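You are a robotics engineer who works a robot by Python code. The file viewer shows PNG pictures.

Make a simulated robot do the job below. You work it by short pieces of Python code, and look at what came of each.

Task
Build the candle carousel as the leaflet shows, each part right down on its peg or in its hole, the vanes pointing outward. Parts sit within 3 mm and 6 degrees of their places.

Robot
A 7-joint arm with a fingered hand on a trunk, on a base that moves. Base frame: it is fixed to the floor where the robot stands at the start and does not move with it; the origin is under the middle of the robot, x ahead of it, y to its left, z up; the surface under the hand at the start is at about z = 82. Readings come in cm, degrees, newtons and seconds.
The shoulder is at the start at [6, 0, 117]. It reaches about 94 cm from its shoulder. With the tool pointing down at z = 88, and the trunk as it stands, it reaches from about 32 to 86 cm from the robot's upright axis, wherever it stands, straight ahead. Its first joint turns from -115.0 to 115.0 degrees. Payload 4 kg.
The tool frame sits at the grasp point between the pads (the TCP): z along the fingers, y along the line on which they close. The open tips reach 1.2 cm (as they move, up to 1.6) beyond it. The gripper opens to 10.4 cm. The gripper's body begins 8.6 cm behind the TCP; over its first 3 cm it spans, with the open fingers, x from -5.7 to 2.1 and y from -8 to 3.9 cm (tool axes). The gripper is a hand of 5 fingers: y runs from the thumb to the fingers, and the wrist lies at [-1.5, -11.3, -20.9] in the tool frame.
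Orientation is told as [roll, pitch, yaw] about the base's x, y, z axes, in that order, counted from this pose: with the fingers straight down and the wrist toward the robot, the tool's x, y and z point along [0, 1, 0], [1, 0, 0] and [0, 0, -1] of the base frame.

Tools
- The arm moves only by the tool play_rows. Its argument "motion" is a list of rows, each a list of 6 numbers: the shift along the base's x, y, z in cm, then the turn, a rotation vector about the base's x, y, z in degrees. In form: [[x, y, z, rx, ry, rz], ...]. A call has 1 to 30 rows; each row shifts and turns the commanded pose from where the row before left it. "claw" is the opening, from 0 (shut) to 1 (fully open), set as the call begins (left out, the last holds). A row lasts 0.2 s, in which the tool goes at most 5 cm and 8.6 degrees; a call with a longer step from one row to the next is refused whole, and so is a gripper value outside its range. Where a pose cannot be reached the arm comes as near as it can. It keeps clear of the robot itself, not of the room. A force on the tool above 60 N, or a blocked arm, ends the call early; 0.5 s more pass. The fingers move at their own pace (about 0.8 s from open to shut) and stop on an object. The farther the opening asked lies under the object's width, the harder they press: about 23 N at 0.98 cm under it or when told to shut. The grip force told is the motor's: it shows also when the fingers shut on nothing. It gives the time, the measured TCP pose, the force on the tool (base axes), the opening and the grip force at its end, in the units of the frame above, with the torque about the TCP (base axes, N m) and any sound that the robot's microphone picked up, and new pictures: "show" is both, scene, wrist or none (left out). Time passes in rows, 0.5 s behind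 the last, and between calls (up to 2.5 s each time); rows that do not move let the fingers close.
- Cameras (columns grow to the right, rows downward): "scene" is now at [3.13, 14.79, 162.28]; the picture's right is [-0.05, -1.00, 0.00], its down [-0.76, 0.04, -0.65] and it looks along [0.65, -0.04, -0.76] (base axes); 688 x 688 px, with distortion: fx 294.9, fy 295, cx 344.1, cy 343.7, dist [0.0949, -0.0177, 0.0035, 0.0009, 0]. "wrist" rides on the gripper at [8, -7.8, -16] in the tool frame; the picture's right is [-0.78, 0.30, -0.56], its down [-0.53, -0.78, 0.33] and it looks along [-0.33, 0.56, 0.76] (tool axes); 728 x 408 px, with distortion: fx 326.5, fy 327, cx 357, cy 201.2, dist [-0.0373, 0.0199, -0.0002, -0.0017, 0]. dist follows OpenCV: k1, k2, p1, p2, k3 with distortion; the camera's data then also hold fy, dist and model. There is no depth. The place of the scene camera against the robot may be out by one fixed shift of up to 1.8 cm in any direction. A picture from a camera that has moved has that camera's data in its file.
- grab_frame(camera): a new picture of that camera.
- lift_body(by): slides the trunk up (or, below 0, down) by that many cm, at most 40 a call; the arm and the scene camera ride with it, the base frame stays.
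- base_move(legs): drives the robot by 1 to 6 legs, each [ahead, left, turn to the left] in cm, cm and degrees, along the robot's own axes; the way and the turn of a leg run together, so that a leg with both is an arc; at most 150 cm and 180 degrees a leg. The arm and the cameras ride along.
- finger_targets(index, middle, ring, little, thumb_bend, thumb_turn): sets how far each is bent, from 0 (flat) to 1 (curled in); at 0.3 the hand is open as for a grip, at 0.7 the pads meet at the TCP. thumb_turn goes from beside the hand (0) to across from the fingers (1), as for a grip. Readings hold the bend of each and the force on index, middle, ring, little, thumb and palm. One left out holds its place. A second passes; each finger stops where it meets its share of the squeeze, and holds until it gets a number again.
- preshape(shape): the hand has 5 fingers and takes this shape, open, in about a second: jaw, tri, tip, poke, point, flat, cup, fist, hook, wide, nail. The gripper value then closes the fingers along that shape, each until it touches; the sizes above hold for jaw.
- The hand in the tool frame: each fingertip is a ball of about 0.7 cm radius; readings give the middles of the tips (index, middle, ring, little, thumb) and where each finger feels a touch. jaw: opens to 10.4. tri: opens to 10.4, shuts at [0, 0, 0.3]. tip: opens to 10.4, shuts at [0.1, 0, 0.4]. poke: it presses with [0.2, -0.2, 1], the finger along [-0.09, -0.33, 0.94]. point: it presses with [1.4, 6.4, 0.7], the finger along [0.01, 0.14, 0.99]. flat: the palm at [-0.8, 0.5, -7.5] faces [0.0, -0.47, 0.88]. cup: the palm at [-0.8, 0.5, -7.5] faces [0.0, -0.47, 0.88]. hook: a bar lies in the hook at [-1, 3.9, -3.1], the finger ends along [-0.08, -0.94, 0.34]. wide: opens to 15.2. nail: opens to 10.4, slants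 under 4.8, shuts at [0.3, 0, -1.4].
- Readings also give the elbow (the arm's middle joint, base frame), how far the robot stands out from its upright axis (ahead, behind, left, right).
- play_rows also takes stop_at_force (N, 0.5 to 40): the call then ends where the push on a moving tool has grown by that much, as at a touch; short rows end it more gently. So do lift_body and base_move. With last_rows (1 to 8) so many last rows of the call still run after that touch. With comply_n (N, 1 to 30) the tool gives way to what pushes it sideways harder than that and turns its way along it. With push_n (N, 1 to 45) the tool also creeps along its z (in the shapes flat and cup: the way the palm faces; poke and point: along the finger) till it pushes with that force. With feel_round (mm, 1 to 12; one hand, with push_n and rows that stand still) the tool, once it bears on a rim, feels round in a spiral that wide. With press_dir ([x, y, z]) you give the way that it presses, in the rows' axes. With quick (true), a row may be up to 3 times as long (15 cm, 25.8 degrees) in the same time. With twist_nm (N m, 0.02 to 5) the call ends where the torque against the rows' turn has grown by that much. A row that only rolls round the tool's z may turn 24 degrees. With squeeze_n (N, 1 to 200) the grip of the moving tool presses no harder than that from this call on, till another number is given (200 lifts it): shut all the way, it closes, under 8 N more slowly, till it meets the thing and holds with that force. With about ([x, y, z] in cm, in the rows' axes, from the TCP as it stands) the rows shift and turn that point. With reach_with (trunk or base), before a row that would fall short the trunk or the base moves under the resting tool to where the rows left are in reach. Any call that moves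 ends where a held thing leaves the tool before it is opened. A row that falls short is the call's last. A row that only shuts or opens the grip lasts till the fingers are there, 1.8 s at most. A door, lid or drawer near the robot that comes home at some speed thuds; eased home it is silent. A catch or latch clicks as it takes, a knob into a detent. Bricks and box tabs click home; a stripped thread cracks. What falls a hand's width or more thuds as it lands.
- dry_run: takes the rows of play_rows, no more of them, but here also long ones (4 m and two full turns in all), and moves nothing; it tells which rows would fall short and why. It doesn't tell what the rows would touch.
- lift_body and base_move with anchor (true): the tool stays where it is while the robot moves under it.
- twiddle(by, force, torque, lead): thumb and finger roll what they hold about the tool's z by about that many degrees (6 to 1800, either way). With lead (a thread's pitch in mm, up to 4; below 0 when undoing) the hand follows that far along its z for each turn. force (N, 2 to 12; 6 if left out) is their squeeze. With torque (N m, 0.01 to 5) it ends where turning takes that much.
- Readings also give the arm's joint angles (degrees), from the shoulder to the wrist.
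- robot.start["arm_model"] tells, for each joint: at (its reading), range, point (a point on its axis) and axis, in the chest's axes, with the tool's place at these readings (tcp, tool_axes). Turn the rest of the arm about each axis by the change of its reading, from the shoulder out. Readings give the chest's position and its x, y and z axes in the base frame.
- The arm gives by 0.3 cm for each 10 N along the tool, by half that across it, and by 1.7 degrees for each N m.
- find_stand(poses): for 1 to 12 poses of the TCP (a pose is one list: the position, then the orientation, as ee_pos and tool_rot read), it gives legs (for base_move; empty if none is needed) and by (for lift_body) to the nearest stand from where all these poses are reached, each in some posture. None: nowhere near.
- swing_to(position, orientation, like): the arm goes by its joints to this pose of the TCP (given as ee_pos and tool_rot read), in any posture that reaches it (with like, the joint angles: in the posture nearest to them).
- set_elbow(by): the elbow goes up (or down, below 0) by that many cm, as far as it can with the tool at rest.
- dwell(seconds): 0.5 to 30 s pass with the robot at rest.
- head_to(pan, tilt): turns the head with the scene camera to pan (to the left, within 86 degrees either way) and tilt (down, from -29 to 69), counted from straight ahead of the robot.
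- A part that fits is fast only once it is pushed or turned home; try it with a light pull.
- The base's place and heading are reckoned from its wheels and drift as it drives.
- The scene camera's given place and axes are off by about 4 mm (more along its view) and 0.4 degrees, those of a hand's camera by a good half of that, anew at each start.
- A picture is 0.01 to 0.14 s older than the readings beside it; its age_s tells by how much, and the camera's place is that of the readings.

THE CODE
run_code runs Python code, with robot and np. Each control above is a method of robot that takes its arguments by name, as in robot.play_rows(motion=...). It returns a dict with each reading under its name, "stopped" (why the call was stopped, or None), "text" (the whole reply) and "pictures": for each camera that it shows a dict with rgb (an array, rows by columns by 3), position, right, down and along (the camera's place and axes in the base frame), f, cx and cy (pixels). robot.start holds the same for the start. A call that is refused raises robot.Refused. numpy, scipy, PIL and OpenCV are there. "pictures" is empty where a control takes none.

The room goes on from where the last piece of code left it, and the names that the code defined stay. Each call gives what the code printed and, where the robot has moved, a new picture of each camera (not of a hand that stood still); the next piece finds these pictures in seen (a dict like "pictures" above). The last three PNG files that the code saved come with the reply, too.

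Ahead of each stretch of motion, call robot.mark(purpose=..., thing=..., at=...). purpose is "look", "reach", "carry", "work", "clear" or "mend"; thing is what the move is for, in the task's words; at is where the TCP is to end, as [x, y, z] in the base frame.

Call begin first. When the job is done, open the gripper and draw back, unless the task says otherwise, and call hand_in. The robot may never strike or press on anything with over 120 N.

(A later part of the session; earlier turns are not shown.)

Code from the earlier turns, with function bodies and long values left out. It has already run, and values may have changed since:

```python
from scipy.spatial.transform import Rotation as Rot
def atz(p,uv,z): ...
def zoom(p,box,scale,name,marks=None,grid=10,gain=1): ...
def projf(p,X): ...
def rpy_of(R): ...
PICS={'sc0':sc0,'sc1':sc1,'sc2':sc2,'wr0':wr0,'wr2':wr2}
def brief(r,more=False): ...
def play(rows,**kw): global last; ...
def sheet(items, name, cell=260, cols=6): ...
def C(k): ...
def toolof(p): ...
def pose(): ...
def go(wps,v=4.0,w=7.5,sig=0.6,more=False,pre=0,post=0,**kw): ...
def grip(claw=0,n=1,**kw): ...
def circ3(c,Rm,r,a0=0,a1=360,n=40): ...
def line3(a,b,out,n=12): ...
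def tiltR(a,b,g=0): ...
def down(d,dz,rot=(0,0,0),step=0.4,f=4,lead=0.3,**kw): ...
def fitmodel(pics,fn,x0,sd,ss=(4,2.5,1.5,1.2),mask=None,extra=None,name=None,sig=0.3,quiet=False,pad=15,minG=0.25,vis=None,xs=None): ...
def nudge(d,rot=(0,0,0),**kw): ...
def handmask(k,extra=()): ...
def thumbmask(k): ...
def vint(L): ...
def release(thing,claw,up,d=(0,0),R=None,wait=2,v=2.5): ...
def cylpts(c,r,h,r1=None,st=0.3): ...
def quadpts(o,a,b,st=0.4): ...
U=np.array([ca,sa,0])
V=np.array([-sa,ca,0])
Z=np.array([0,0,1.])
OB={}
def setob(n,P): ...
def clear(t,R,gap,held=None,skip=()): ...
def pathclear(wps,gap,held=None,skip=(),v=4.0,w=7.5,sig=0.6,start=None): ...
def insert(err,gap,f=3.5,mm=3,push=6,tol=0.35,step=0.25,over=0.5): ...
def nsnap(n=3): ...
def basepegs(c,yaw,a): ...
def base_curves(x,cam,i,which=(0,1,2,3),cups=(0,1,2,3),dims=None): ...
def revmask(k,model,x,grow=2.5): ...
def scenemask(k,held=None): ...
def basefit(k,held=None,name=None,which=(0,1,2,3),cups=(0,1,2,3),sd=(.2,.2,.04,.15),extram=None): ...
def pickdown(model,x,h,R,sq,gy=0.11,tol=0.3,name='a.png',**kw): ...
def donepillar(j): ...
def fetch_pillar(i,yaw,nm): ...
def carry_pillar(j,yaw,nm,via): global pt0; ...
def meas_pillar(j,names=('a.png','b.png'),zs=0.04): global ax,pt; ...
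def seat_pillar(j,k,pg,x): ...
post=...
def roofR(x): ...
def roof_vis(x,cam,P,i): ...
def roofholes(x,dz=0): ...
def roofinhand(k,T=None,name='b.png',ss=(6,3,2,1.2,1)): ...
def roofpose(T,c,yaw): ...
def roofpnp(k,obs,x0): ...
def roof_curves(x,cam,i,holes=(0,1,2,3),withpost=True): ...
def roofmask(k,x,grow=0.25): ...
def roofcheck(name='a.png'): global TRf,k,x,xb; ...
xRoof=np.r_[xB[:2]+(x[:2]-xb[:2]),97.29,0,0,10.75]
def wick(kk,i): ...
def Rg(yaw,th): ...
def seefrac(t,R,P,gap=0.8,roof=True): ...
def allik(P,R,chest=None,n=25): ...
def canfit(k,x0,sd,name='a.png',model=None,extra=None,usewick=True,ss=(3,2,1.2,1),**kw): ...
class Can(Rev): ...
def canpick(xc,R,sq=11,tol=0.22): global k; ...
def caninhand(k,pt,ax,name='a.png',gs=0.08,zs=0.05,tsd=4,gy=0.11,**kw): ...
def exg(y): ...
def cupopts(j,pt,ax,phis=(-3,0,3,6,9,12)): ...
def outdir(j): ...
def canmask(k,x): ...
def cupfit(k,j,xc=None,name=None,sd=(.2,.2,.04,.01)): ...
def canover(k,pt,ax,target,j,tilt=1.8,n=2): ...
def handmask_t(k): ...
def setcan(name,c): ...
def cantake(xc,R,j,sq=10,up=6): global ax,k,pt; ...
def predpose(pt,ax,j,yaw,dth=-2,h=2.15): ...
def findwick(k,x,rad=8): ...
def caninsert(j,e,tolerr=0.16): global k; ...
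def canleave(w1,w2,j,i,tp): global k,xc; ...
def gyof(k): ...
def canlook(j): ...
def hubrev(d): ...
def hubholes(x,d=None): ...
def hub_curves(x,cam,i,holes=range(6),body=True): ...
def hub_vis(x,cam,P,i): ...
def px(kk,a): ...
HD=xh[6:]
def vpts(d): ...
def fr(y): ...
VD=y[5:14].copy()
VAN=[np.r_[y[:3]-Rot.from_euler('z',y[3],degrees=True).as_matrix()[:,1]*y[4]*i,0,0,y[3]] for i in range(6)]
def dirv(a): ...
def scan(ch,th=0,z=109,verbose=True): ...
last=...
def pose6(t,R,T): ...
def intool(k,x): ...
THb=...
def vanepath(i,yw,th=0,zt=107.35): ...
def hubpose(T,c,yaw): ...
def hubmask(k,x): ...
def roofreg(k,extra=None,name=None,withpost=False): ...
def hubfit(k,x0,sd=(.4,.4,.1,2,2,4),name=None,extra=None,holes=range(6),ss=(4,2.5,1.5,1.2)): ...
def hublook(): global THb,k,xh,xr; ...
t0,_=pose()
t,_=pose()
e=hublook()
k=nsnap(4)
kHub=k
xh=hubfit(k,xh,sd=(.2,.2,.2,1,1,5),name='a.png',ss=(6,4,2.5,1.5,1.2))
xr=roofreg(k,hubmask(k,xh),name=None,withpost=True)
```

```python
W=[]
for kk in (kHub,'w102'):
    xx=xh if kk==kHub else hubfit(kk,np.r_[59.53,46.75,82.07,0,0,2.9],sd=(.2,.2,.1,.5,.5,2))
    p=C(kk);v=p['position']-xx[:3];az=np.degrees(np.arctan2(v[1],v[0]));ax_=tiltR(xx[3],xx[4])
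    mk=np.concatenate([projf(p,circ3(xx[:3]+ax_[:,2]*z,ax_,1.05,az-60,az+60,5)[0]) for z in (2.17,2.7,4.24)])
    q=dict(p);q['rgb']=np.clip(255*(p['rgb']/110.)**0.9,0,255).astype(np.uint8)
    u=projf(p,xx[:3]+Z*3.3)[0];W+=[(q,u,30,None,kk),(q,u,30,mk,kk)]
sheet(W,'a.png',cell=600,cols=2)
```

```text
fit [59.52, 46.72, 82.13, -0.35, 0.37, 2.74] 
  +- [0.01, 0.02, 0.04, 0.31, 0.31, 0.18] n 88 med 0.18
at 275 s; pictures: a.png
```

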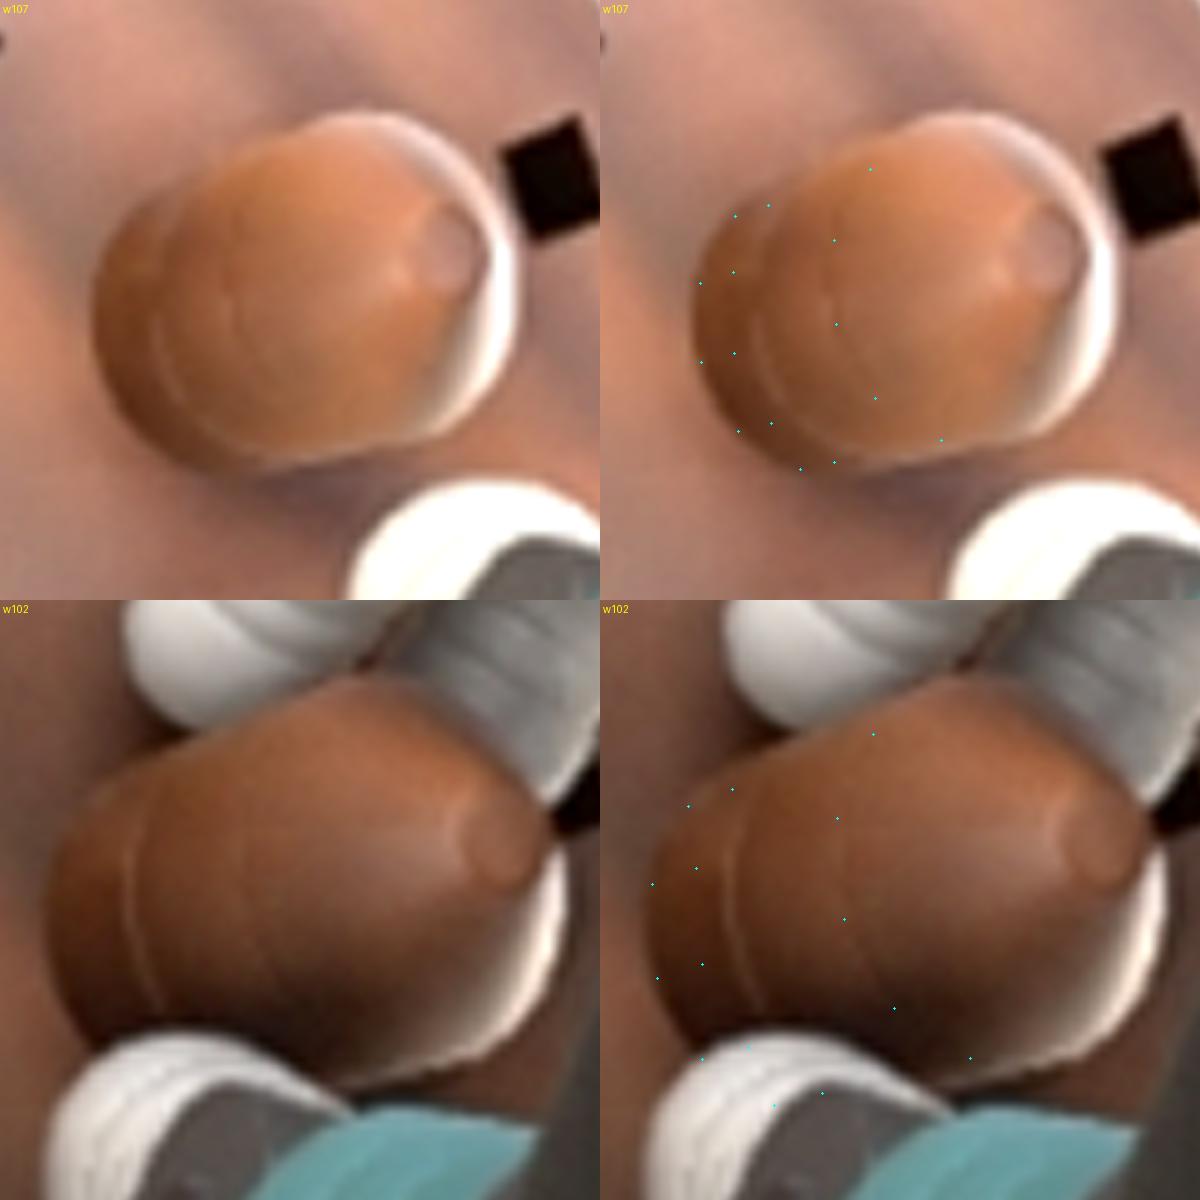

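```python
W=[];RG={}
for kk in ('w81','w66','w74'):
    RG[kk]=fitmodel([C(kk)],lambda y,c,i:roof_curves(y,c,i,holes=(),withpost=False),xRoof,[.3,.3,.1,.2,.2,.4],mask=[handmask(kk)],vis=roof_vis,ss=(4,2,1.2,1))
    p=C(kk);xx=RG[kk];Rm=roofR(xx);c=xx[:3]
    mk=np.concatenate([projf(p,circ3(c+Rm[:,2]*z,Rm,r_,n=20)[0]) for z,r_ in ((6.9,1.0),(6.9,0.4),(9.87,0.25),(0,1.78))])
    u=projf(p,c+Z*8.2)[0];W+=[(p,u,55,mk,kk)]
sheet(W,'a.png',cell=700,cols=2)
```

```text
fit [50.93, 13.41, 97.31, 0.16, -0.09, 10.79] 
  +- [0.01, 0.01, 0.02, 0.14, 0.11, 0.06] n 88 med 0.10
fit [50.91, 13.47, 97.3, -0.03, 0.01, 10.82] 
  +- [0.01, 0.03, 0.04, 0.16, 0.16, 0.08] n 83 med 0.09
fit [50.89, 13.25, 97.38, -0.12, -0.17, 10.81] 
  +- [0.01, 0.01, 0.02, 0.11, 0.16, 0.06] n 85 med 0.10
at 275 s; pictures: a.png
```

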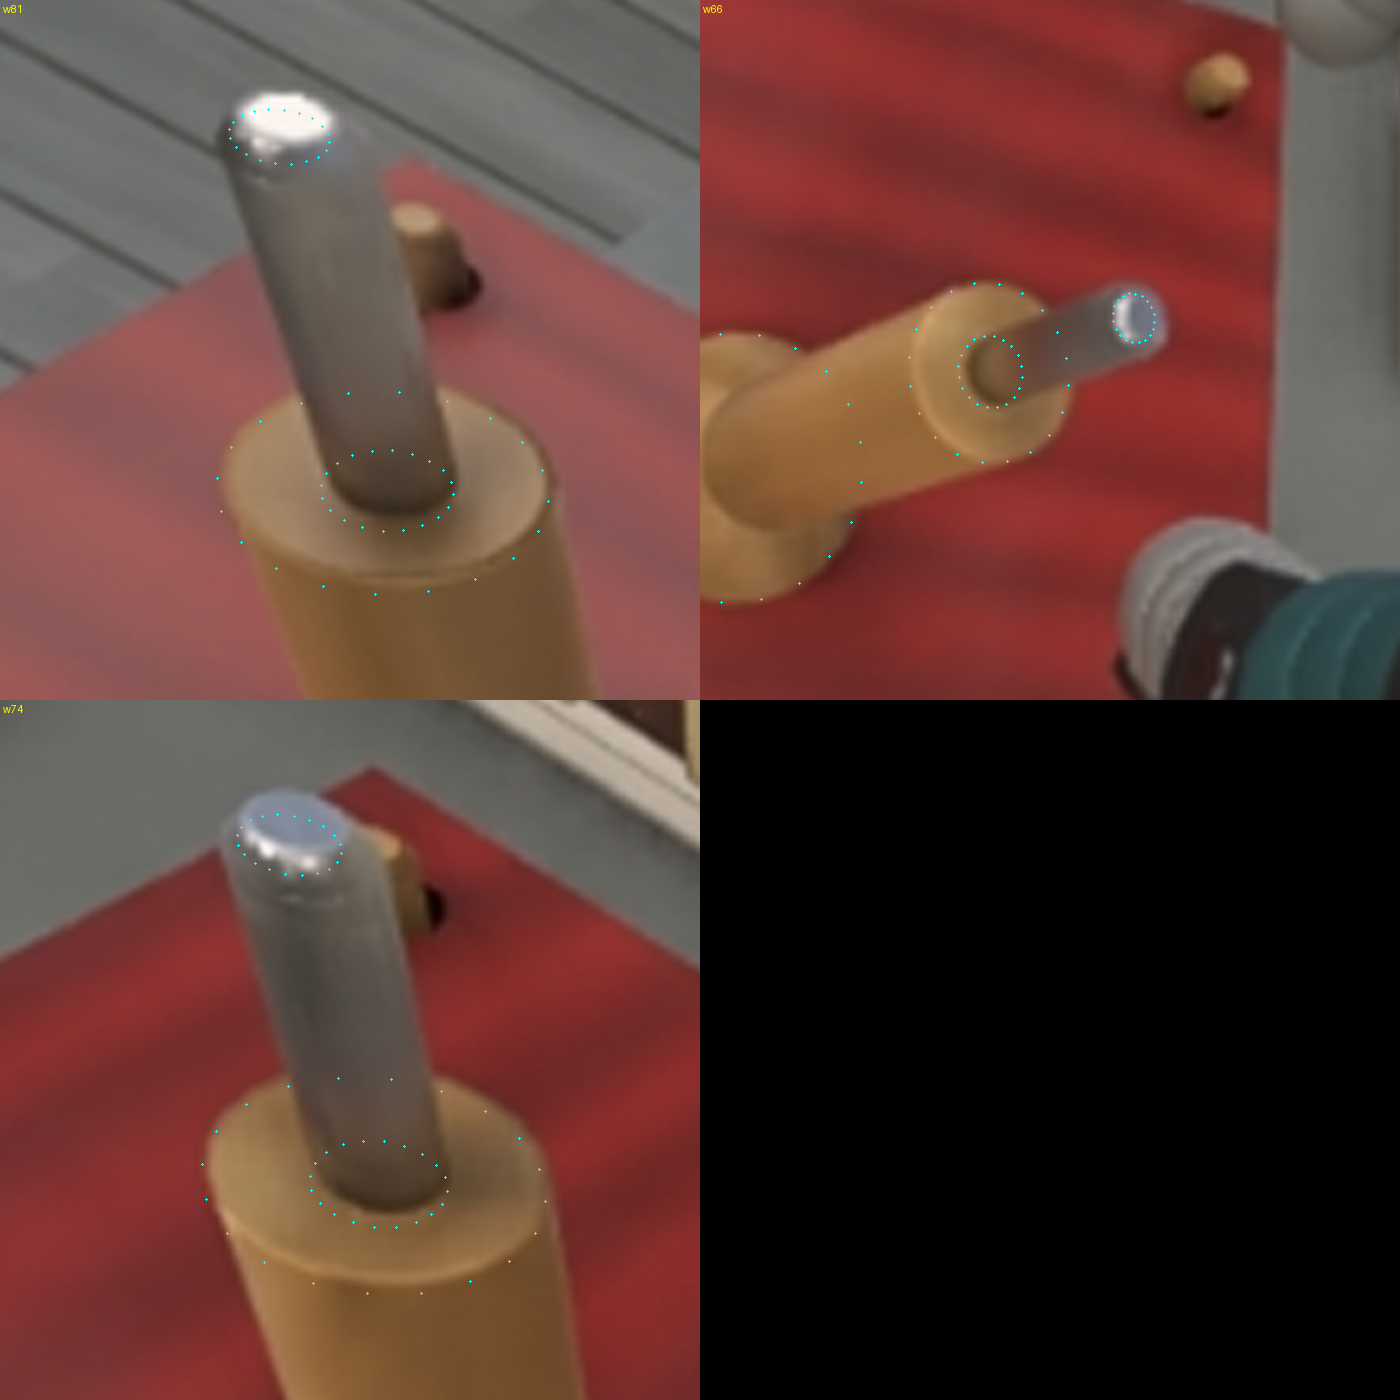

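```python
post.d[3]=7.0;post.d[6]=9.97
HUB=np.r_[50.87,13.42,104.5,0,0,11.0]
setob('hub',np.r_[cylpts(HUB[:3],HD[0],HD[1]),cylpts(HUB[:3],1.05,HD[3]),cylpts(HUB[:3]+Z*HD[3],1.05,HD[4]-HD[3],0.25)])
VP=np.array([0.56,0.34,2.0])  # pin centre X, half width, length
def vanecloud(st=0.25,pin=True):
    w,h,L,Lr,Lb,b0,b1,be,zc=VD[:9];c,s=np.cos(np.radians(be)),np.sin(np.radians(be));P=[]
    P+=[quadpts([0,-w/2,z],[L,0,0],[0,w,0],st) for z in(0,h)]+[quadpts([0,y,0],[L,0,0],[0,0,h],st) for y in(-w/2,w/2)]
    for X in np.arange(Lr,Lb+.01,st):
        b=b0+(b1-b0)*(X-Lr)/(Lb-Lr);u=np.linspace(-b,b,int(2*b/st)+2);P.append(np.c_[0*u+X,u*c,0.5+u*s])
    if pin: P.append(cylpts([VP[0],0,-VP[2]],0.4,VP[2]))
    return np.concatenate(P)
VC=vanecloud()
def vanew(x): return x[:3]+VC@tiltR(x[3],x[4],x[5]).T
OB.pop('vanes',None)
for i in range(6): setob('v%d'%i,vanew(VAN[i]))
setob('rack',quadpts(VAN[0][:3]-U*0.75+V*3.5,-42*V,2.6*U,0.25))
def seatx(phi,hub=None):
    hub=HUB if hub is None else hub;return np.r_[hub[:3]+dirv(phi)*(3.0-VP[0])+Z*HD[1],0,0,phi]
GV=np.array([0,0.0,0.36]);THV=5
def Rv(yaw): return Rg(yaw,THV)@Rot.from_euler('x',2.2,degrees=True).as_matrix()
print('up in tool',Rv(101).T@Z)
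def vgrip(x,X=2.75,h=0.62):
    R=Rv(x[5]+90);return x[:3]+dirv(x[5])*X+Z*h-R@GV,R
for i in (0,2):
    tg,R=vgrip(VAN[i]);print(i,{a:round(b,2) for a,b in clear(tg,R,3.0).items() if b<4})
setob('nL',vanew(seatx(71)));setob('nR',vanew(seatx(-49)));setob('own',vanew(seatx(11)))
tg,R=vgrip(seatx(11))
for g in (1.0,2.0,2.5,3.0): print(g,{a:round(b,2) for a,b in clear(tg,R,g).items() if b<4})
for n in('nL','nR','own'): OB.pop(n)
```

```text
up in tool [ 0.09 -0.04 -1.  ]
0 {'table': np.float64(2.44), 'v0': np.float64(0.78), 'v1': np.float64(2.6), 'rack': np.float64(-0.11)}
2 {'table': np.float64(2.41), 'v1': np.float64(1.83), 'v2': np.float64(0.78), 'v3': np.float64(2.6), 'rack': np.float64(-0.1)}
1.0 {'post': np.float64(3.39), 'hub': np.float64(0.02), 'nL': np.float64(1.23), 'nR': np.float64(2.22), 'own': np.float64(-0.07)}
2.0 {'post': np.float64(3.53), 'hub': np.float64(0.08), 'nL': np.float64(1.0), 'nR': np.float64(2.02), 'own': np.float64(0.43)}
2.5 {'post': np.float64(3.62), 'hub': np.float64(0.14), 'nL': np.float64(0.89), 'nR': np.float64(1.92), 'own': np.float64(0.6)}
3.0 {'post': np.float64(3.72), 'hub': np.float64(0.2), 'nL': np.float64(0.77), 'nR': np.float64(1.82), 'own': np.float64(0.78)}
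at 275 s; pictures: none, as the robot has not moved
```

```python
def Rv(yaw): return Rg(yaw,THV)@Rot.from_euler('x',-2.2,degrees=True).as_matrix()
def vgrip(x,X=2.8,h=0.62):
    R=Rv(x[5]+90);return x[:3]+dirv(x[5])*X+Z*h-R@GV,R
tg,R0v=vgrip(VAN[0]);print(R0v.T@Z,{a:round(b,2) for a,b in clear(tg,R0v,3.0).items() if b<4})
t,R=pose()
wps=[(np.array([63,13.3,110.]),Rg(108,2),4.5),(tg+Z*9,R0v,4.5),(tg+Z*3.0,R0v,2.2)]
rows=pathclear(wps,3.2)
robot.mark(purpose="reach",thing="vane",at=tg.round(1).tolist())
r=go(wps,claw=0.29,more=True)
k=nsnap(4)
p=C(k);P=vpts(VD);mk=projf(p,np.array([VAN[0][:3]+tiltR(0,0,11)@P[n] for n in P]))
zoom(PICS[k],(240,200,440,380),6,'a.png',marks=mk)
```

```text
[ 0.09  0.04 -1.  ] {'table': np.float64(2.54), 'v0': np.float64(0.69), 'v1': np.float64(2.44), 'rack': np.float64(0.07)}
rows 13 clear {'post': (4.13, 1), 'hub': (1.78, 1), 'v0': (2.23, 12), 'v1': (3.85, 12), 'rack': (2.95, 12)}
every row is in reach

time_s 278.4 | stopped None | ee_pos [77.49, 13.2, 88.77] | tool_rot [4.9, -2.3, 101.0] | wrist_force [-0.4, 0.4, -0.3] | moment [0.01, -0.01, 0.01] | finger_gap 2.95 | grasp_force 0.0 | finger forces [0.0, 0.0, 0.1, 0.0, 0.1, 0.0] | joint angles [-12.9, 69.2, -3.6, 56.8, 47.3, 67.4, -112.3]
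tips [[0.92, 2.17, 0.42], [-0.84, 2.28, 0.42], [-2.5, -0.67, -5.46], [-3.6, -0.78, -6.21], [-0.04, -2.35, 0.31]]
   > joints allow a turn about the tool's z of: [220.0, -50.0]
   true [77.49 13.19 88.76] [  4.79  -2.37 100.96]
at 278 s; pictures: scene, wrist, a.png
```

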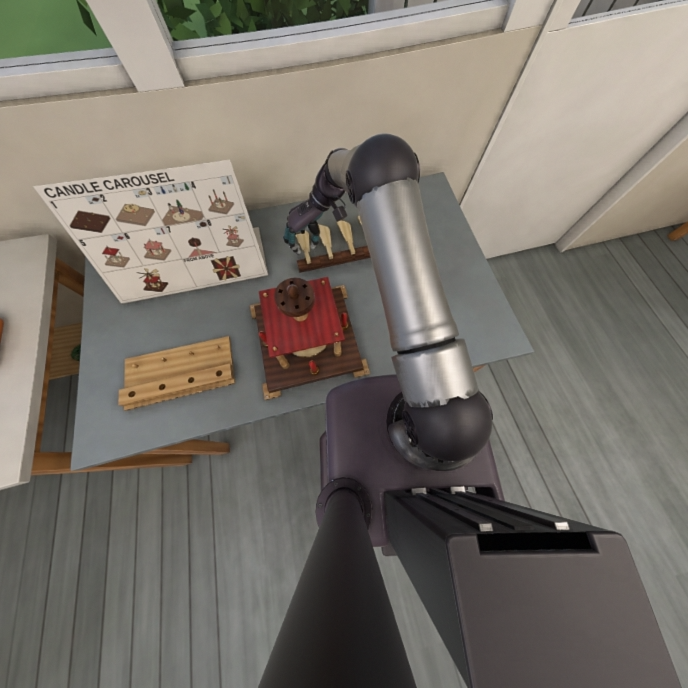

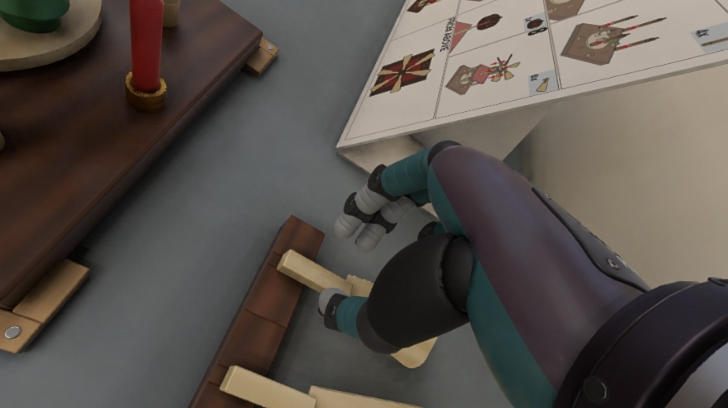

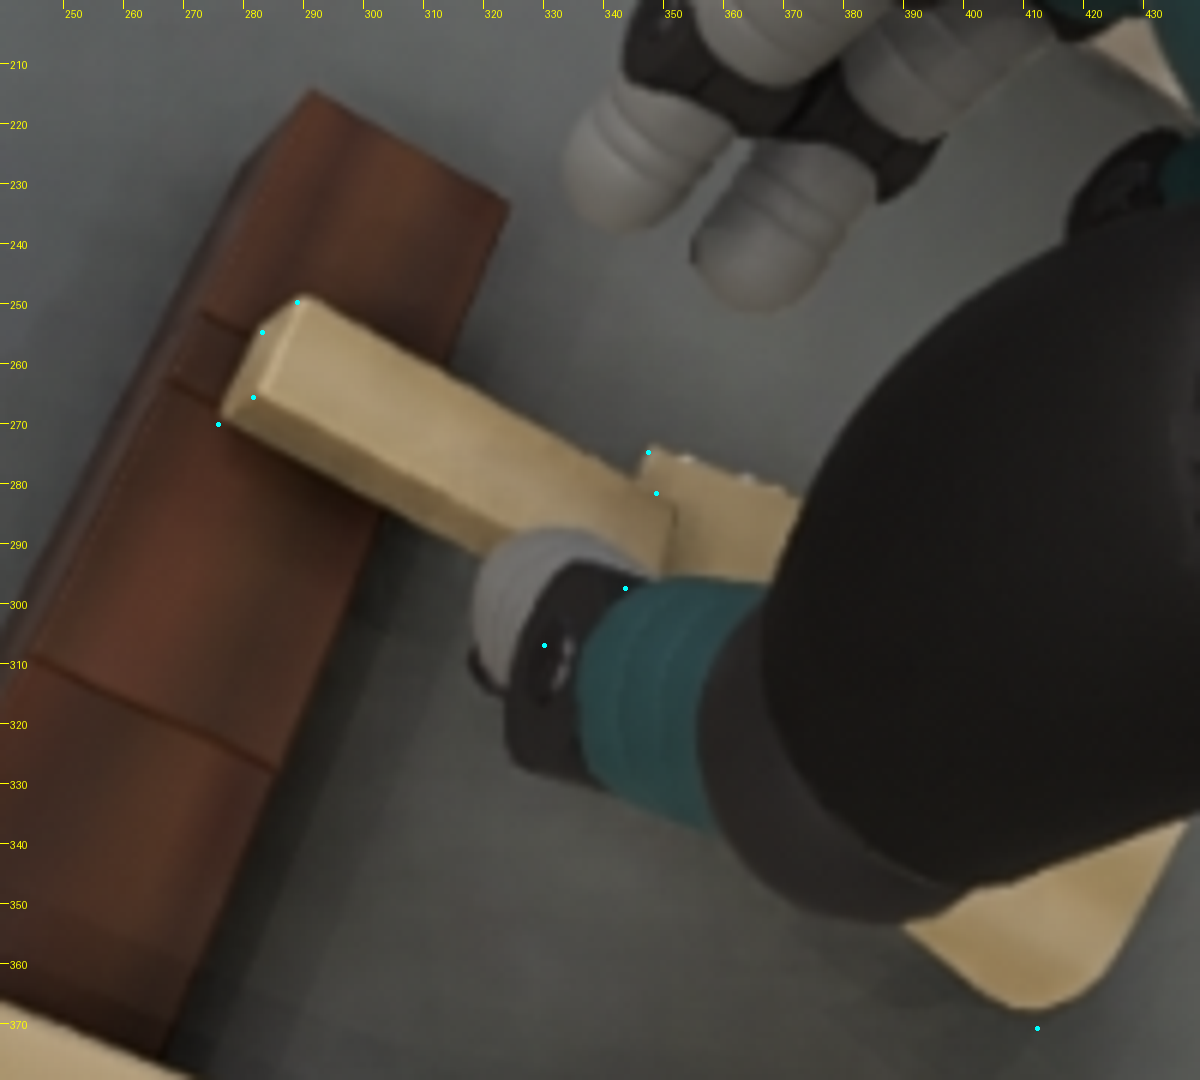

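```python
def boxsil(c,Rm,lo,hi,cam,n=10,trim=0.12,skip=(),inner=False):
    v=Rm.T@(cam-c);lo=np.array(lo,float);hi=np.array(hi,float);out=[]
    front=lambda a,s:(v[a]>hi[a]) if s>0 else (v[a]<lo[a])
    for a in range(3):
        b,d=[(1,2),(0,2),(0,1)][a]
        for sb in(-1,1):
            for sd in(-1,1):
                if (b,sb) in skip or (d,sd) in skip: continue
                f1,f2=front(b,sb),front(d,sd)
                if f1==f2 and not(inner and f1): continue
                p0=np.zeros(3);p0[b]=hi[b] if sb>0 else lo[b];p0[d]=hi[d] if sd>0 else lo[d];p1=p0.copy();p0[a]=lo[a]+trim;p1[a]=hi[a]-trim
                o=np.zeros(3)
                if f1 and not f2: o[d]=sd
                else: o[b]=sb
                out.append((a,f1==f2,c+Rm@p0,c+Rm@p1,Rm@o))
    return out
VCAM={}
def vane_curves(x,cam,i,pin=False,blade=True,x0=None):
    d=x[6:15] if len(x)>6 else VD;w,h,L,Lr,Lb,b0,b1,be,zc=d;Rm=tiltR(x[3],x[4],x[5]);c=x[:3];out=[]
    # which edges are outline edges is decided from the starting pose, so that it stays fixed in a fit
    xs=VCAM['x'];camv=c+Rm@(tiltR(xs[3],xs[4],xs[5]).T@(cam-xs[:3]))
    v=tiltR(xs[3],xs[4],xs[5]).T@(cam-xs[:3]);sg=np.where(v>np.array([VD[2],VD[0]/2,VD[1]]),1,np.where(v<np.array([0,-VD[0]/2,0]),-1,0))
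    camv=c+Rm@(np.array([L/2,0,h/2])+sg*50)
    for a,inn,p0,p1,o in boxsil(c,Rm,[0,-w/2,0],[L-0.45,w/2,h],camv,skip=((0,1),)):
        out.append((line3(p0,p1,o,[22,7,6][a]),0,'g'))
    if blade:
        cb,sb=np.cos(np.radians(be)),np.sin(np.radians(be));B=lambda X,u:c+Rm@[X,u*cb,zc+u*sb];ub=Rm@[0,cb,sb]
        f=lambda X:b0+(b1-b0)*(X-Lr)/(Lb-Lr)
        for s in(1,-1): out.append((line3(B(Lr+.2,s*f(Lr+.2)),B(Lb-1,s*f(Lb-1)),ub*s,24),0,'g'))
        out.append((line3(B(Lb,-b1+1),B(Lb,b1-1),Rm[:,0],14),0,'g'))
    if pin:
        pp=x[15:18] if len(x)>15 else VP
        for a,inn,p0,p1,o in boxsil(c,Rm,[pp[0]-pp[1],-pp[1],-pp[2]],[pp[0]+pp[1],pp[1],-0.5],camv,skip=((2,1),)):
            out.append((line3(p0,p1,o,[5,5,9][a]),0,'g'))
    return out
def vfit(ks,x0,sd,name=None,masks=None,ss=(4,2.5,1.5,1.2),extra=None,**kw):
    ks=[ks] if isinstance(ks,str) else ks;VCAM['x']=np.array(x0[:6])
    return fitmodel([C(kk) for kk in ks],lambda y,c,i:vane_curves(y,c,i,**kw),x0,sd,mask=masks or [handmask(kk) for kk in ks],name=name,ss=ss,extra=extra)
xv=vfit([k,'w74','w65','w60'],np.r_[VAN[0],VD],[.2,.2,.1,2,2,1, .05,.05,.01,.01,.3,.2,.2,4,.2],name='a.png')
xv1=vfit([k,'w74','w3','w71','w60'],np.r_[VAN[1],VD],[.2,.2,.1,2,2,1, .05,.05,.01,.01,.3,.2,.2,4,.2],name='b.png')
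```

```text
fit [74.64, 12.53, 84.83, -0.21, 2.12, 10.86, 1.18, 1.13, 4.54, 4.39, 13.2, 1.25, 2.81, 28.94, 0.6] 
  +- [0.01, 0.02, 0.02, 0.89, 0.36, 0.11, 0.02, 0.02, 0.01, 0.01, 0.05, 0.02, 0.03, 1.05, 0.04] n 332 med 0.12
fit [75.98, 5.65, 84.79, -2.48, 0.8, 10.5, 1.15, 1.16, 4.54, 4.39, 12.97, 1.25, 2.83, 29.38, 0.51] 
  +- [0.01, 0.01, 0.02, 0.65, 0.37, 0.1, 0.01, 0.02, 0.01, 0.01, 0.08, 0.02, 0.02, 0.9, 0.05] n 417 med 0.19
at 278 s; pictures: a.png, b.png
```

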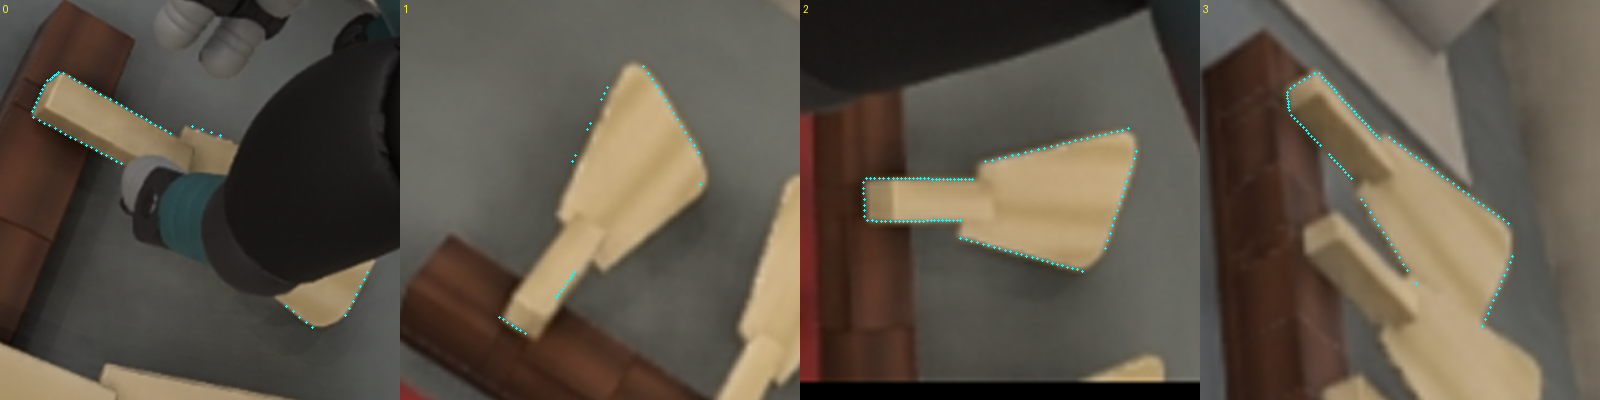

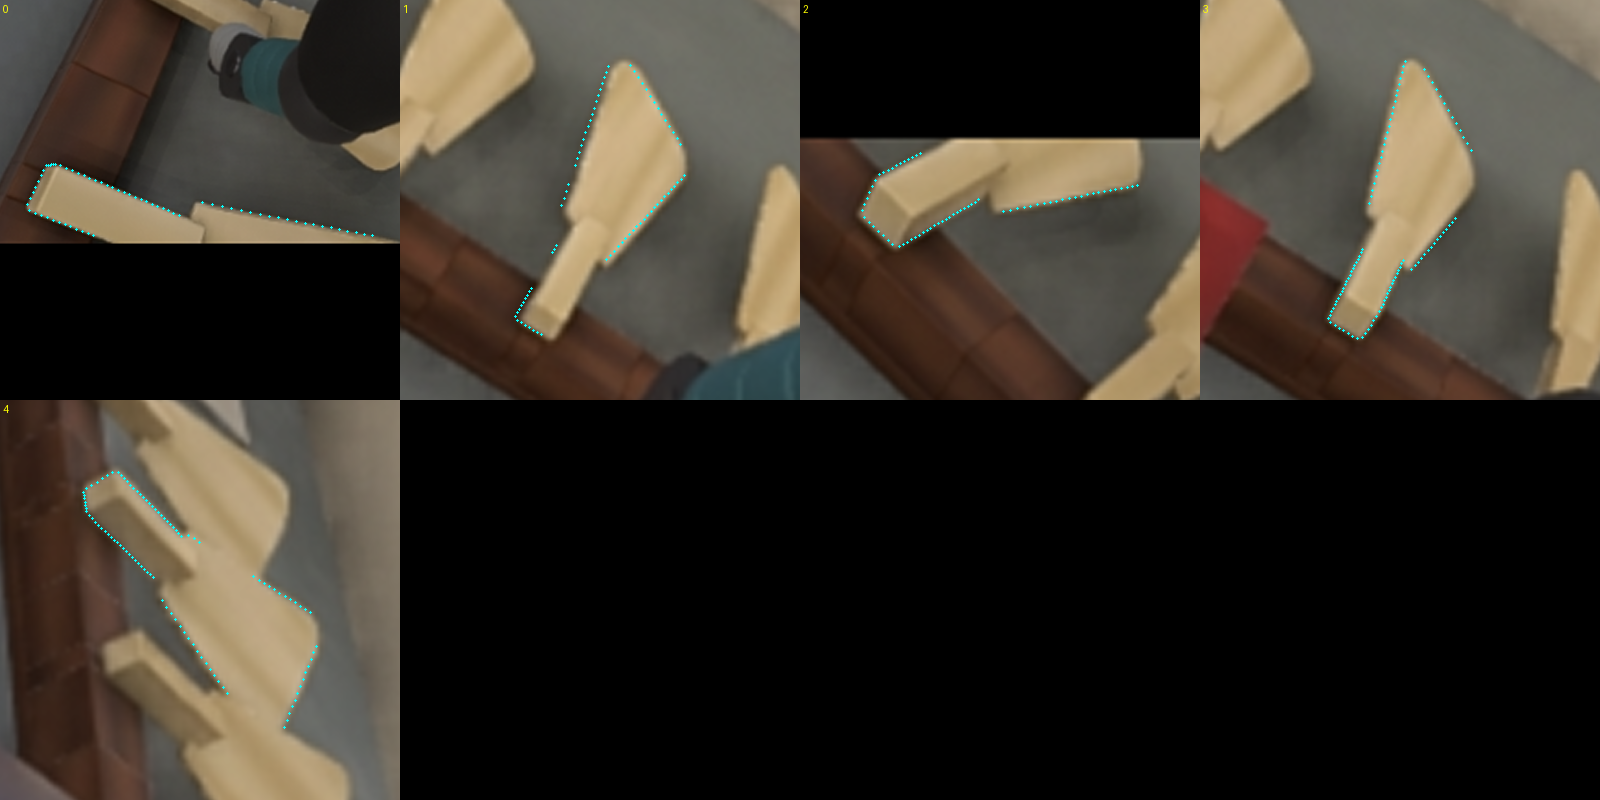

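```python
VD=np.array([1.18,1.15,4.7,4.4,13.1,1.25,2.82,29.5,0.57]);VC=vanecloud()
def vanepick(i,sq=12,X=2.8,h=0.66):
    global k,xv,TV
    x0=VAN[i].copy();x0[2]=84.8;x0[4]=1.2
    xv=vfit(k,x0,[.25,.25,.08,.7,.7,1.5],name=None,ss=(6,4,2.5,1.5,1.2))
    tg,R=vgrip(np.r_[xv[:2],84.78,0,0,xv[5]],X,h);t,_=pose()
    go([(np.r_[tg[:2],(t[2]+tg[2])/2],R,1.8),(tg,R,1.2)],sig=0.5)
    k=nsnap(3);xv=vfit(k,xv,[.25,.25,.1,.7,.7,1],name='a.png',ss=(5,3,1.5,1.2))
    t,R=toolof(PICS[k]);g=tiltR(xv[3],xv[4],xv[5]).T@(t+R@GV-xv[:3]);print('grip point in vane',g,'force',last['wrist_force'],last['finger forces'])
    TV=intool(k,xv);return g
g=vanepick(0)
```

```text
fit [74.65, 12.55, 84.78, 0.42, 1.34, 10.51] 
  +- [0.02, 0.03, 0.07, 0.6, 0.3, 0.17] n 68 med 0.13
time_s 279.8 | stopped None | ee_pos [77.63, 13.07, 85.99] | tool_rot [4.9, -2.2, 100.2] | wrist_force [0.7, -0.5, 0.6] | moment [0.0, 0.01, 0.03] | finger_gap 2.95 | grasp_force 0.0 | finger forces [0.0, 0.1, 0.0, 0.0, 0.0, 0.0] | joint angles [-12.4, 72.4, -3.0, 55.5, 47.6, 65.5, -112.9]
   > joints allow a turn about the tool's z of: [90.0, -40.0]
   true [77.56 12.96 86.01] [  4.89  -2.21 100.16]
fit [74.63, 12.47, 84.75, 0.79, 1.18, 10.47] 
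  +- [0.01, 0.04, 0.08, 0.58, 0.31, 0.18] n 71 med 0.10
grip point in vane [ 2.92 -0.02  0.96] force [0.7, -0.5, 0.6] [0.0, 0.1, 0.0, 0.0, 0.0, 0.0]
at 280 s; pictures: scene, wrist, a.png
```

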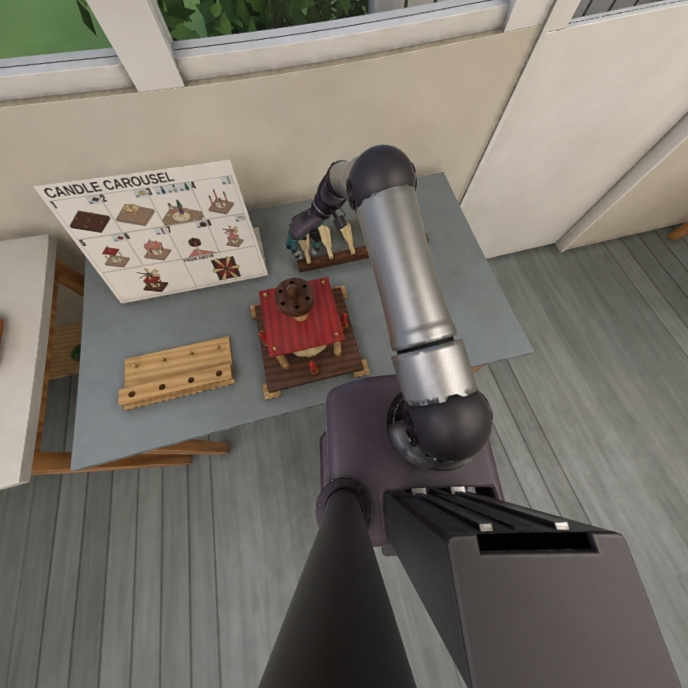

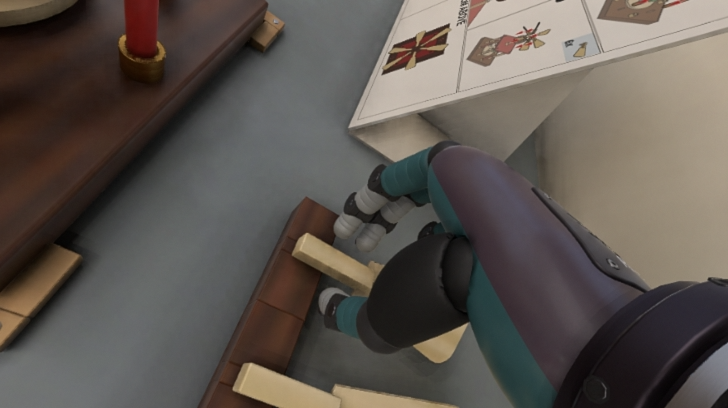

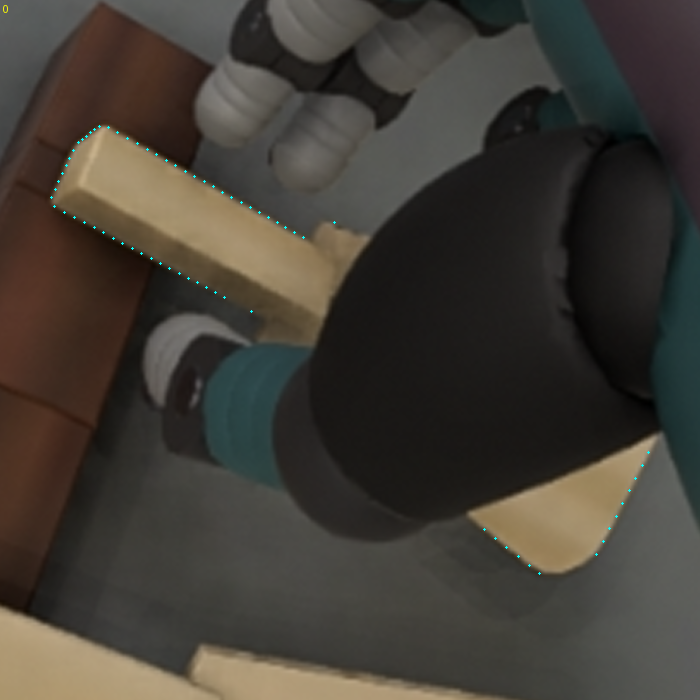

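```python
def vanetake(g,phi,sq=12,want=(2.8,0,0.66),up=4.5):
    global k,xv,TV
    d=tiltR(xv[3],xv[4],xv[5])@(np.array(want)-g)
    if abs(d[2])>0.14 or np.linalg.norm(d[:2])>0.22:
        nudge(d);t,R=pose();TV=(R.T@(xv[:3]-t),TV[1]);print('grip point in vane',tiltR(xv[3],xv[4],xv[5]).T@(t+R@GV-xv[:3]))
    grip(0,squeeze_n=sq)
    if last['finger forces'][4]<5: r=play([[0]*6]*2);brief(r,True)
    if last['finger forces'][4]<4: print('WEAK');return
    t,R=pose();robot.mark(purpose="carry",thing="vane",at=vgrip(seatx(phi))[0].round(1).tolist())
    go([(t+Z*2.2,R,1.2),(t+Z*up,R,2.5)],sig=0.4,more=True)
    k=nsnap(4);t,R=toolof(PICS[k])
    xv=vfit(k,pose6(t,R,TV),[.25,.25,.12,3,3,3],name='a.png',ss=(6,4,2.5,1.5,1.2));TV=intool(k,xv)
    print('grip point in vane',tiltR(xv[3],xv[4],xv[5]).T@(t+R@GV-xv[:3]))
    zoom(PICS[k],(255,205,375,305),9,'b.png',gain=1.3)
vanetake(g,71)
```

```text
nudge asked [-0.13 -0.   -0.29] moved [-0.04 -0.09 -0.33] [  4.81  -2.22 100.05] [0.8, 0.5, -0.7]
grip point in vane [ 2.87 -0.11  0.63]
time_s 282.4 | stopped None | ee_pos [77.38, 13.05, 85.65] | tool_rot [4.9, -2.3, 100.2] | wrist_force [-0.9, 0.3, 2.5] | moment [0.04, 0.04, 0.0] | finger_gap 0.65 | grasp_force 11.7 | finger forces [9.5, 5.0, 0.1, 0.0, 11.5, 0.0] | joint angles [-12.3, 72.4, -2.8, 56.1, 47.7, 65.2, -113.3]
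tips [[0.94, 0.97, 0.4], [-0.93, 1.09, 0.42], [-2.55, -0.71, -6.23], [-3.59, -0.85, -6.81], [0.0, -1.08, 0.29]]
   > mean force: [0.02, 0.56, 1.75]
   > touch: [[0.8, 0.82, 0.8], [-0.88, 0.77, 0.3], -, -, [0.0, -0.54, 0.3]]
   > joints allow a turn about the tool's z of: [90.0, -40.0]
   true [77.39 12.98 85.72] [  4.94  -2.38 100.07]
time_s 284.0 | stopped None | ee_pos [77.3, 13.17, 90.08] | tool_rot [4.8, -2.2, 100.2] | wrist_force [0.1, 0.5, 0.3] | moment [0.01, -0.02, 0.03] | finger_gap 0.64 | grasp_force 11.9 | finger forces [6.7, 5.2, 0.0, 0.0, 11.8, 0.0] | joint angles [-13.4, 67.3, -4.4, 58.6, 48.1, 67.4, -111.7]
tips [[0.94, 0.97, 0.4], [-0.88, 1.22, 0.39], [-2.54, -0.45, -6.56], [-3.66, -0.62, -7.04], [0.0, -1.08, 0.29]]
   > touch: [[0.87, 0.59, 0.4], [-0.89, 0.72, 0.32], -, -, [-0.03, -0.6, 0.26]]
   > joints allow a turn about the tool's z of: [220.0, -50.0]
   true [77.41 13.1  89.87] [  4.84  -2.22 100.22]
fit [74.72, 12.51, 88.91, 2.29, 1.11, 13.06] 
  +- [0.02, 0.05, 0.11, 1.51, 0.51, 0.21] n 39 med 0.12
grip point in vane [2.72 0.   0.63]
at 284 s; pictures: scene, wrist, a.png, b.png
```

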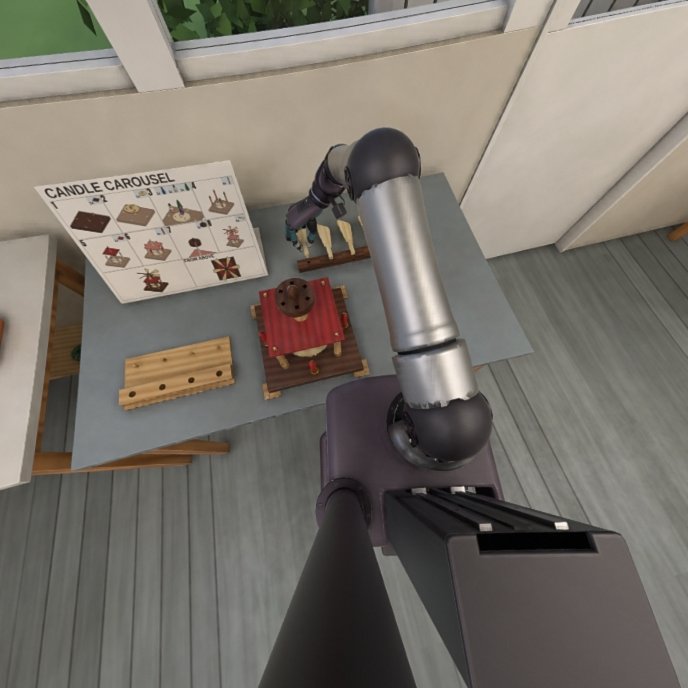

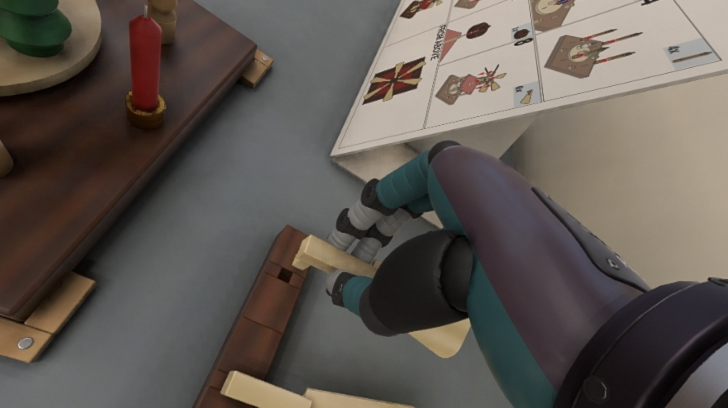

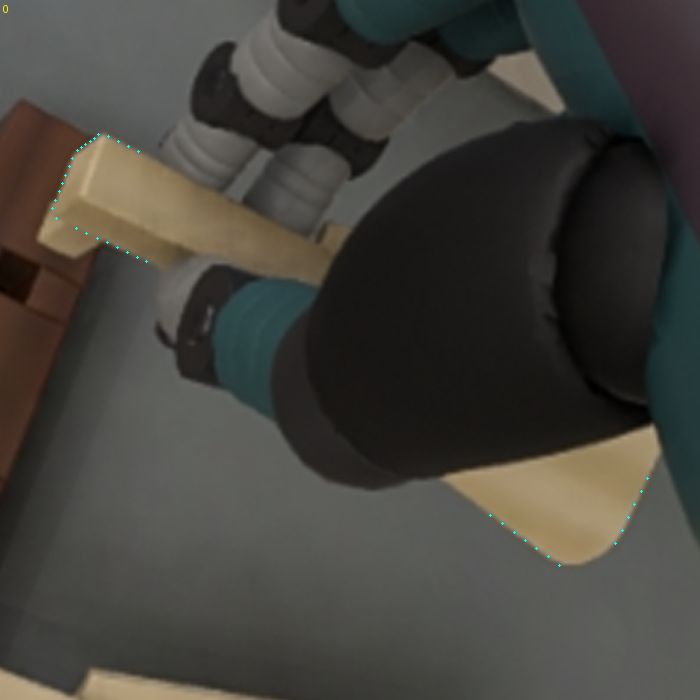

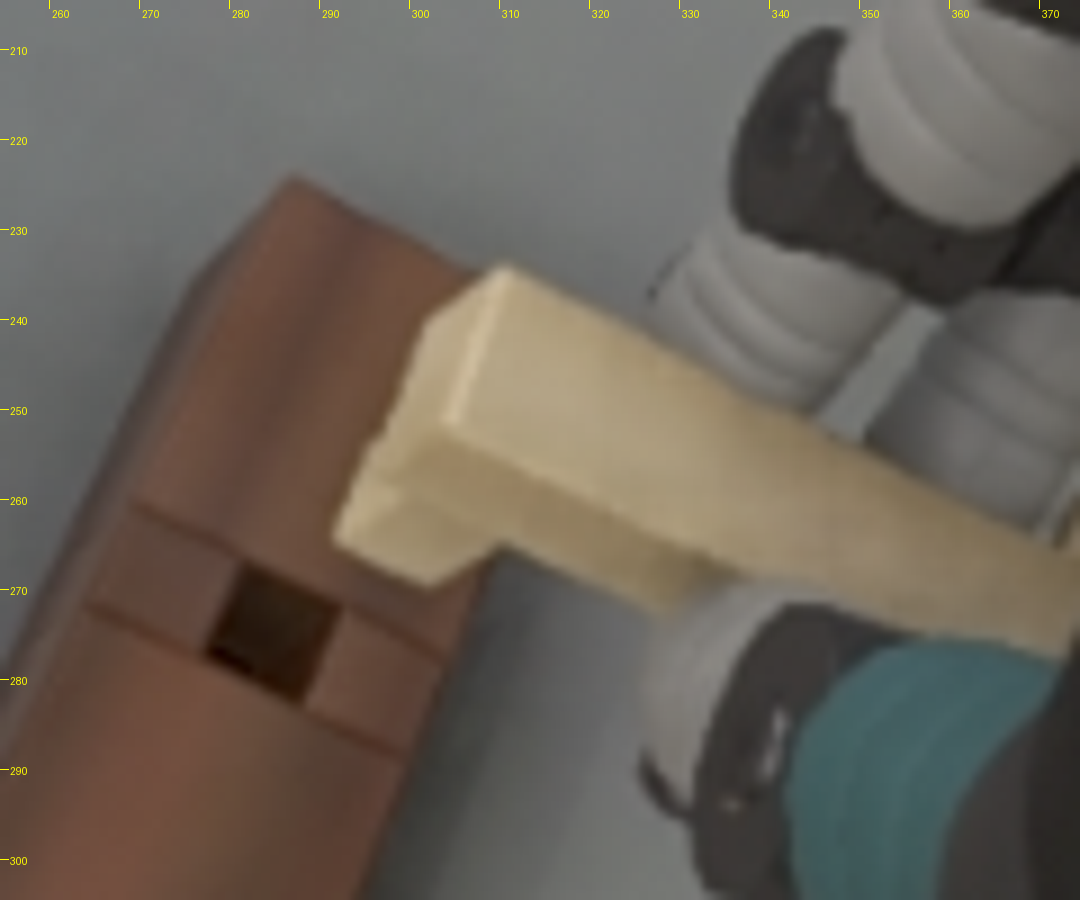

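```python
p=C(k)
Hc=np.array([atz(p,a,84.77) for a in [(281.3,266.3),(292.2,271.3),(287.8,282.8),(276.8,277.5)]]);print(np.round(Hc,2),Hc.mean(0),'X',(Hc.mean(0)-[74.64,12.5,84.77])@U,'sides',np.linalg.norm(Hc-np.roll(Hc,1,0),axis=1))
def vmask(k):
    p=C(k);t,R=toolof(PICS[k]);return thumbmask(k)
for px0 in (0.5,0.6,0.7):
    VCAM['x']=xv
    y=fitmodel([p],lambda y,c,i:vane_curves(y,c,i,pin=True),np.r_[xv,VD,px0,0.35,2.0],np.r_[.1,.1,.1,3,2,2,[.002]*9,.1,.03,.4],mask=[thumbmask(k)],name='a.png',ss=(3,2,1.5,1.2),quiet=True)
    print(np.round(y[:6],2),np.round(y[15:],2))
```

```text
[[74.97 12.73 84.77]
 [75.78 12.92 84.77]
 [75.98 12.09 84.77]
 [75.17 11.93 84.77]] [75.48 12.42 84.77] X 0.8047599476257418 sides [0.83 0.83 0.85 0.83]
[74.72 12.52 88.88  2.59  1.1  13.03] [0.59 0.34 2.09]
[74.73 12.52 88.87  2.07  1.   13.05] [0.78 0.38 1.94]
[74.72 12.52 88.88  2.49  1.09 13.04] [0.79 0.38 1.98]
at 284 s; pictures: a.png
```

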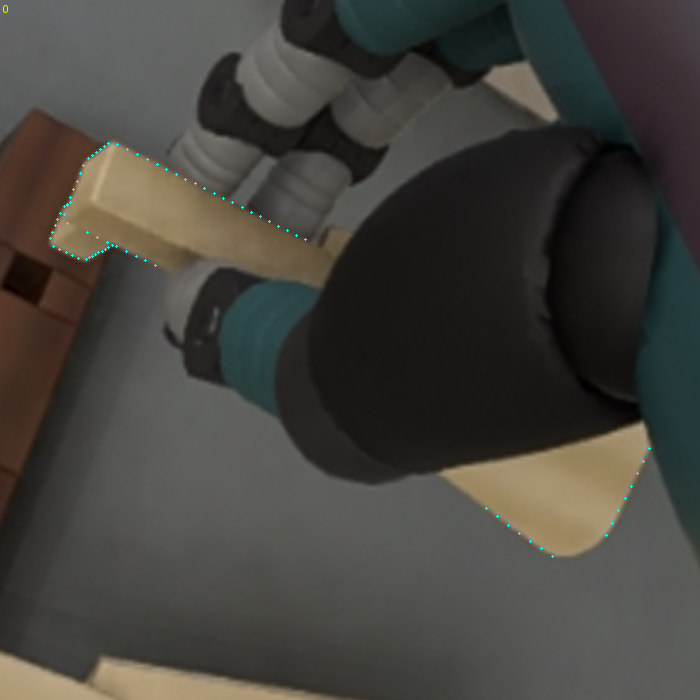

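```python
VP=np.array([0.79,0.37,1.97]);VC=vanecloud();VCs=vanecloud(0.6)
def vanefit2(k,x0,sd=(.2,.2,.1,2.5,2.5,2.5),name=None,hz=None,ss=(3,2,1.5,1.2)):
    return vfit(k,x0,sd,name=name,masks=[thumbmask(k)],pin=True,ss=ss)
xv=vanefit2(k,xv,(.1,.1,.1,3,2,2));TV=intool(k,xv)
def vanepose(T,x):
    R=tiltR(x[3],x[4],x[5])@T[1].T;return x[:3]-R@T[0],R
def heldv(T): return np.c_[T[0]+VCs@T[1].T,np.full(len(VCs),0.12)]
def carrywps(phi,dyaw,T,top=113.0,hov=2.5):
    t,R=pose();tg,Rp=vanepose(T,seatx(phi));tg=tg+Z*hov
    Rz=lambda a:Rot.from_euler('z',a,degrees=True).as_matrix()
    m1=np.r_[(t*0.72+tg*0.28)[:2],top-7];m2=np.r_[(t*0.35+tg*0.65)[:2],top+0.5]
    return [(m1,Rz(dyaw*0.36)@R,4.6),(m2,Rz(-dyaw*0.28)@Rp,4.4),(np.r_[tg[:2],max(tg[2]+2.2,top-0.5)],Rp,3.2),(tg,Rp,1.2)],tg,Rp
OB.pop('v0',None)
wps,tg,Rp=carrywps(71,60,TV,top=111.5);print(tg,rpy_of(Rp))
rows=pathclear(wps,0.7,held=heldv(TV))
```

```text
fit [74.72, 12.51, 88.9, 2.12, 1.09, 13.09] 
  +- [0.01, 0.04, 0.07, 0.42, 0.3, 0.16] n 80 med 0.18
[ 52.48  18.11 110.16] [  4.14   0.06 158.14]
rows 14 clear {'table': (4.85, 0), 'v1': (3.07, 0), 'rack': (2.18, 0), 'hub': (0.41, 13), 'post': (2.08, 13)}
every row is in reach
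at 284 s; pictures: scene, wrist
```

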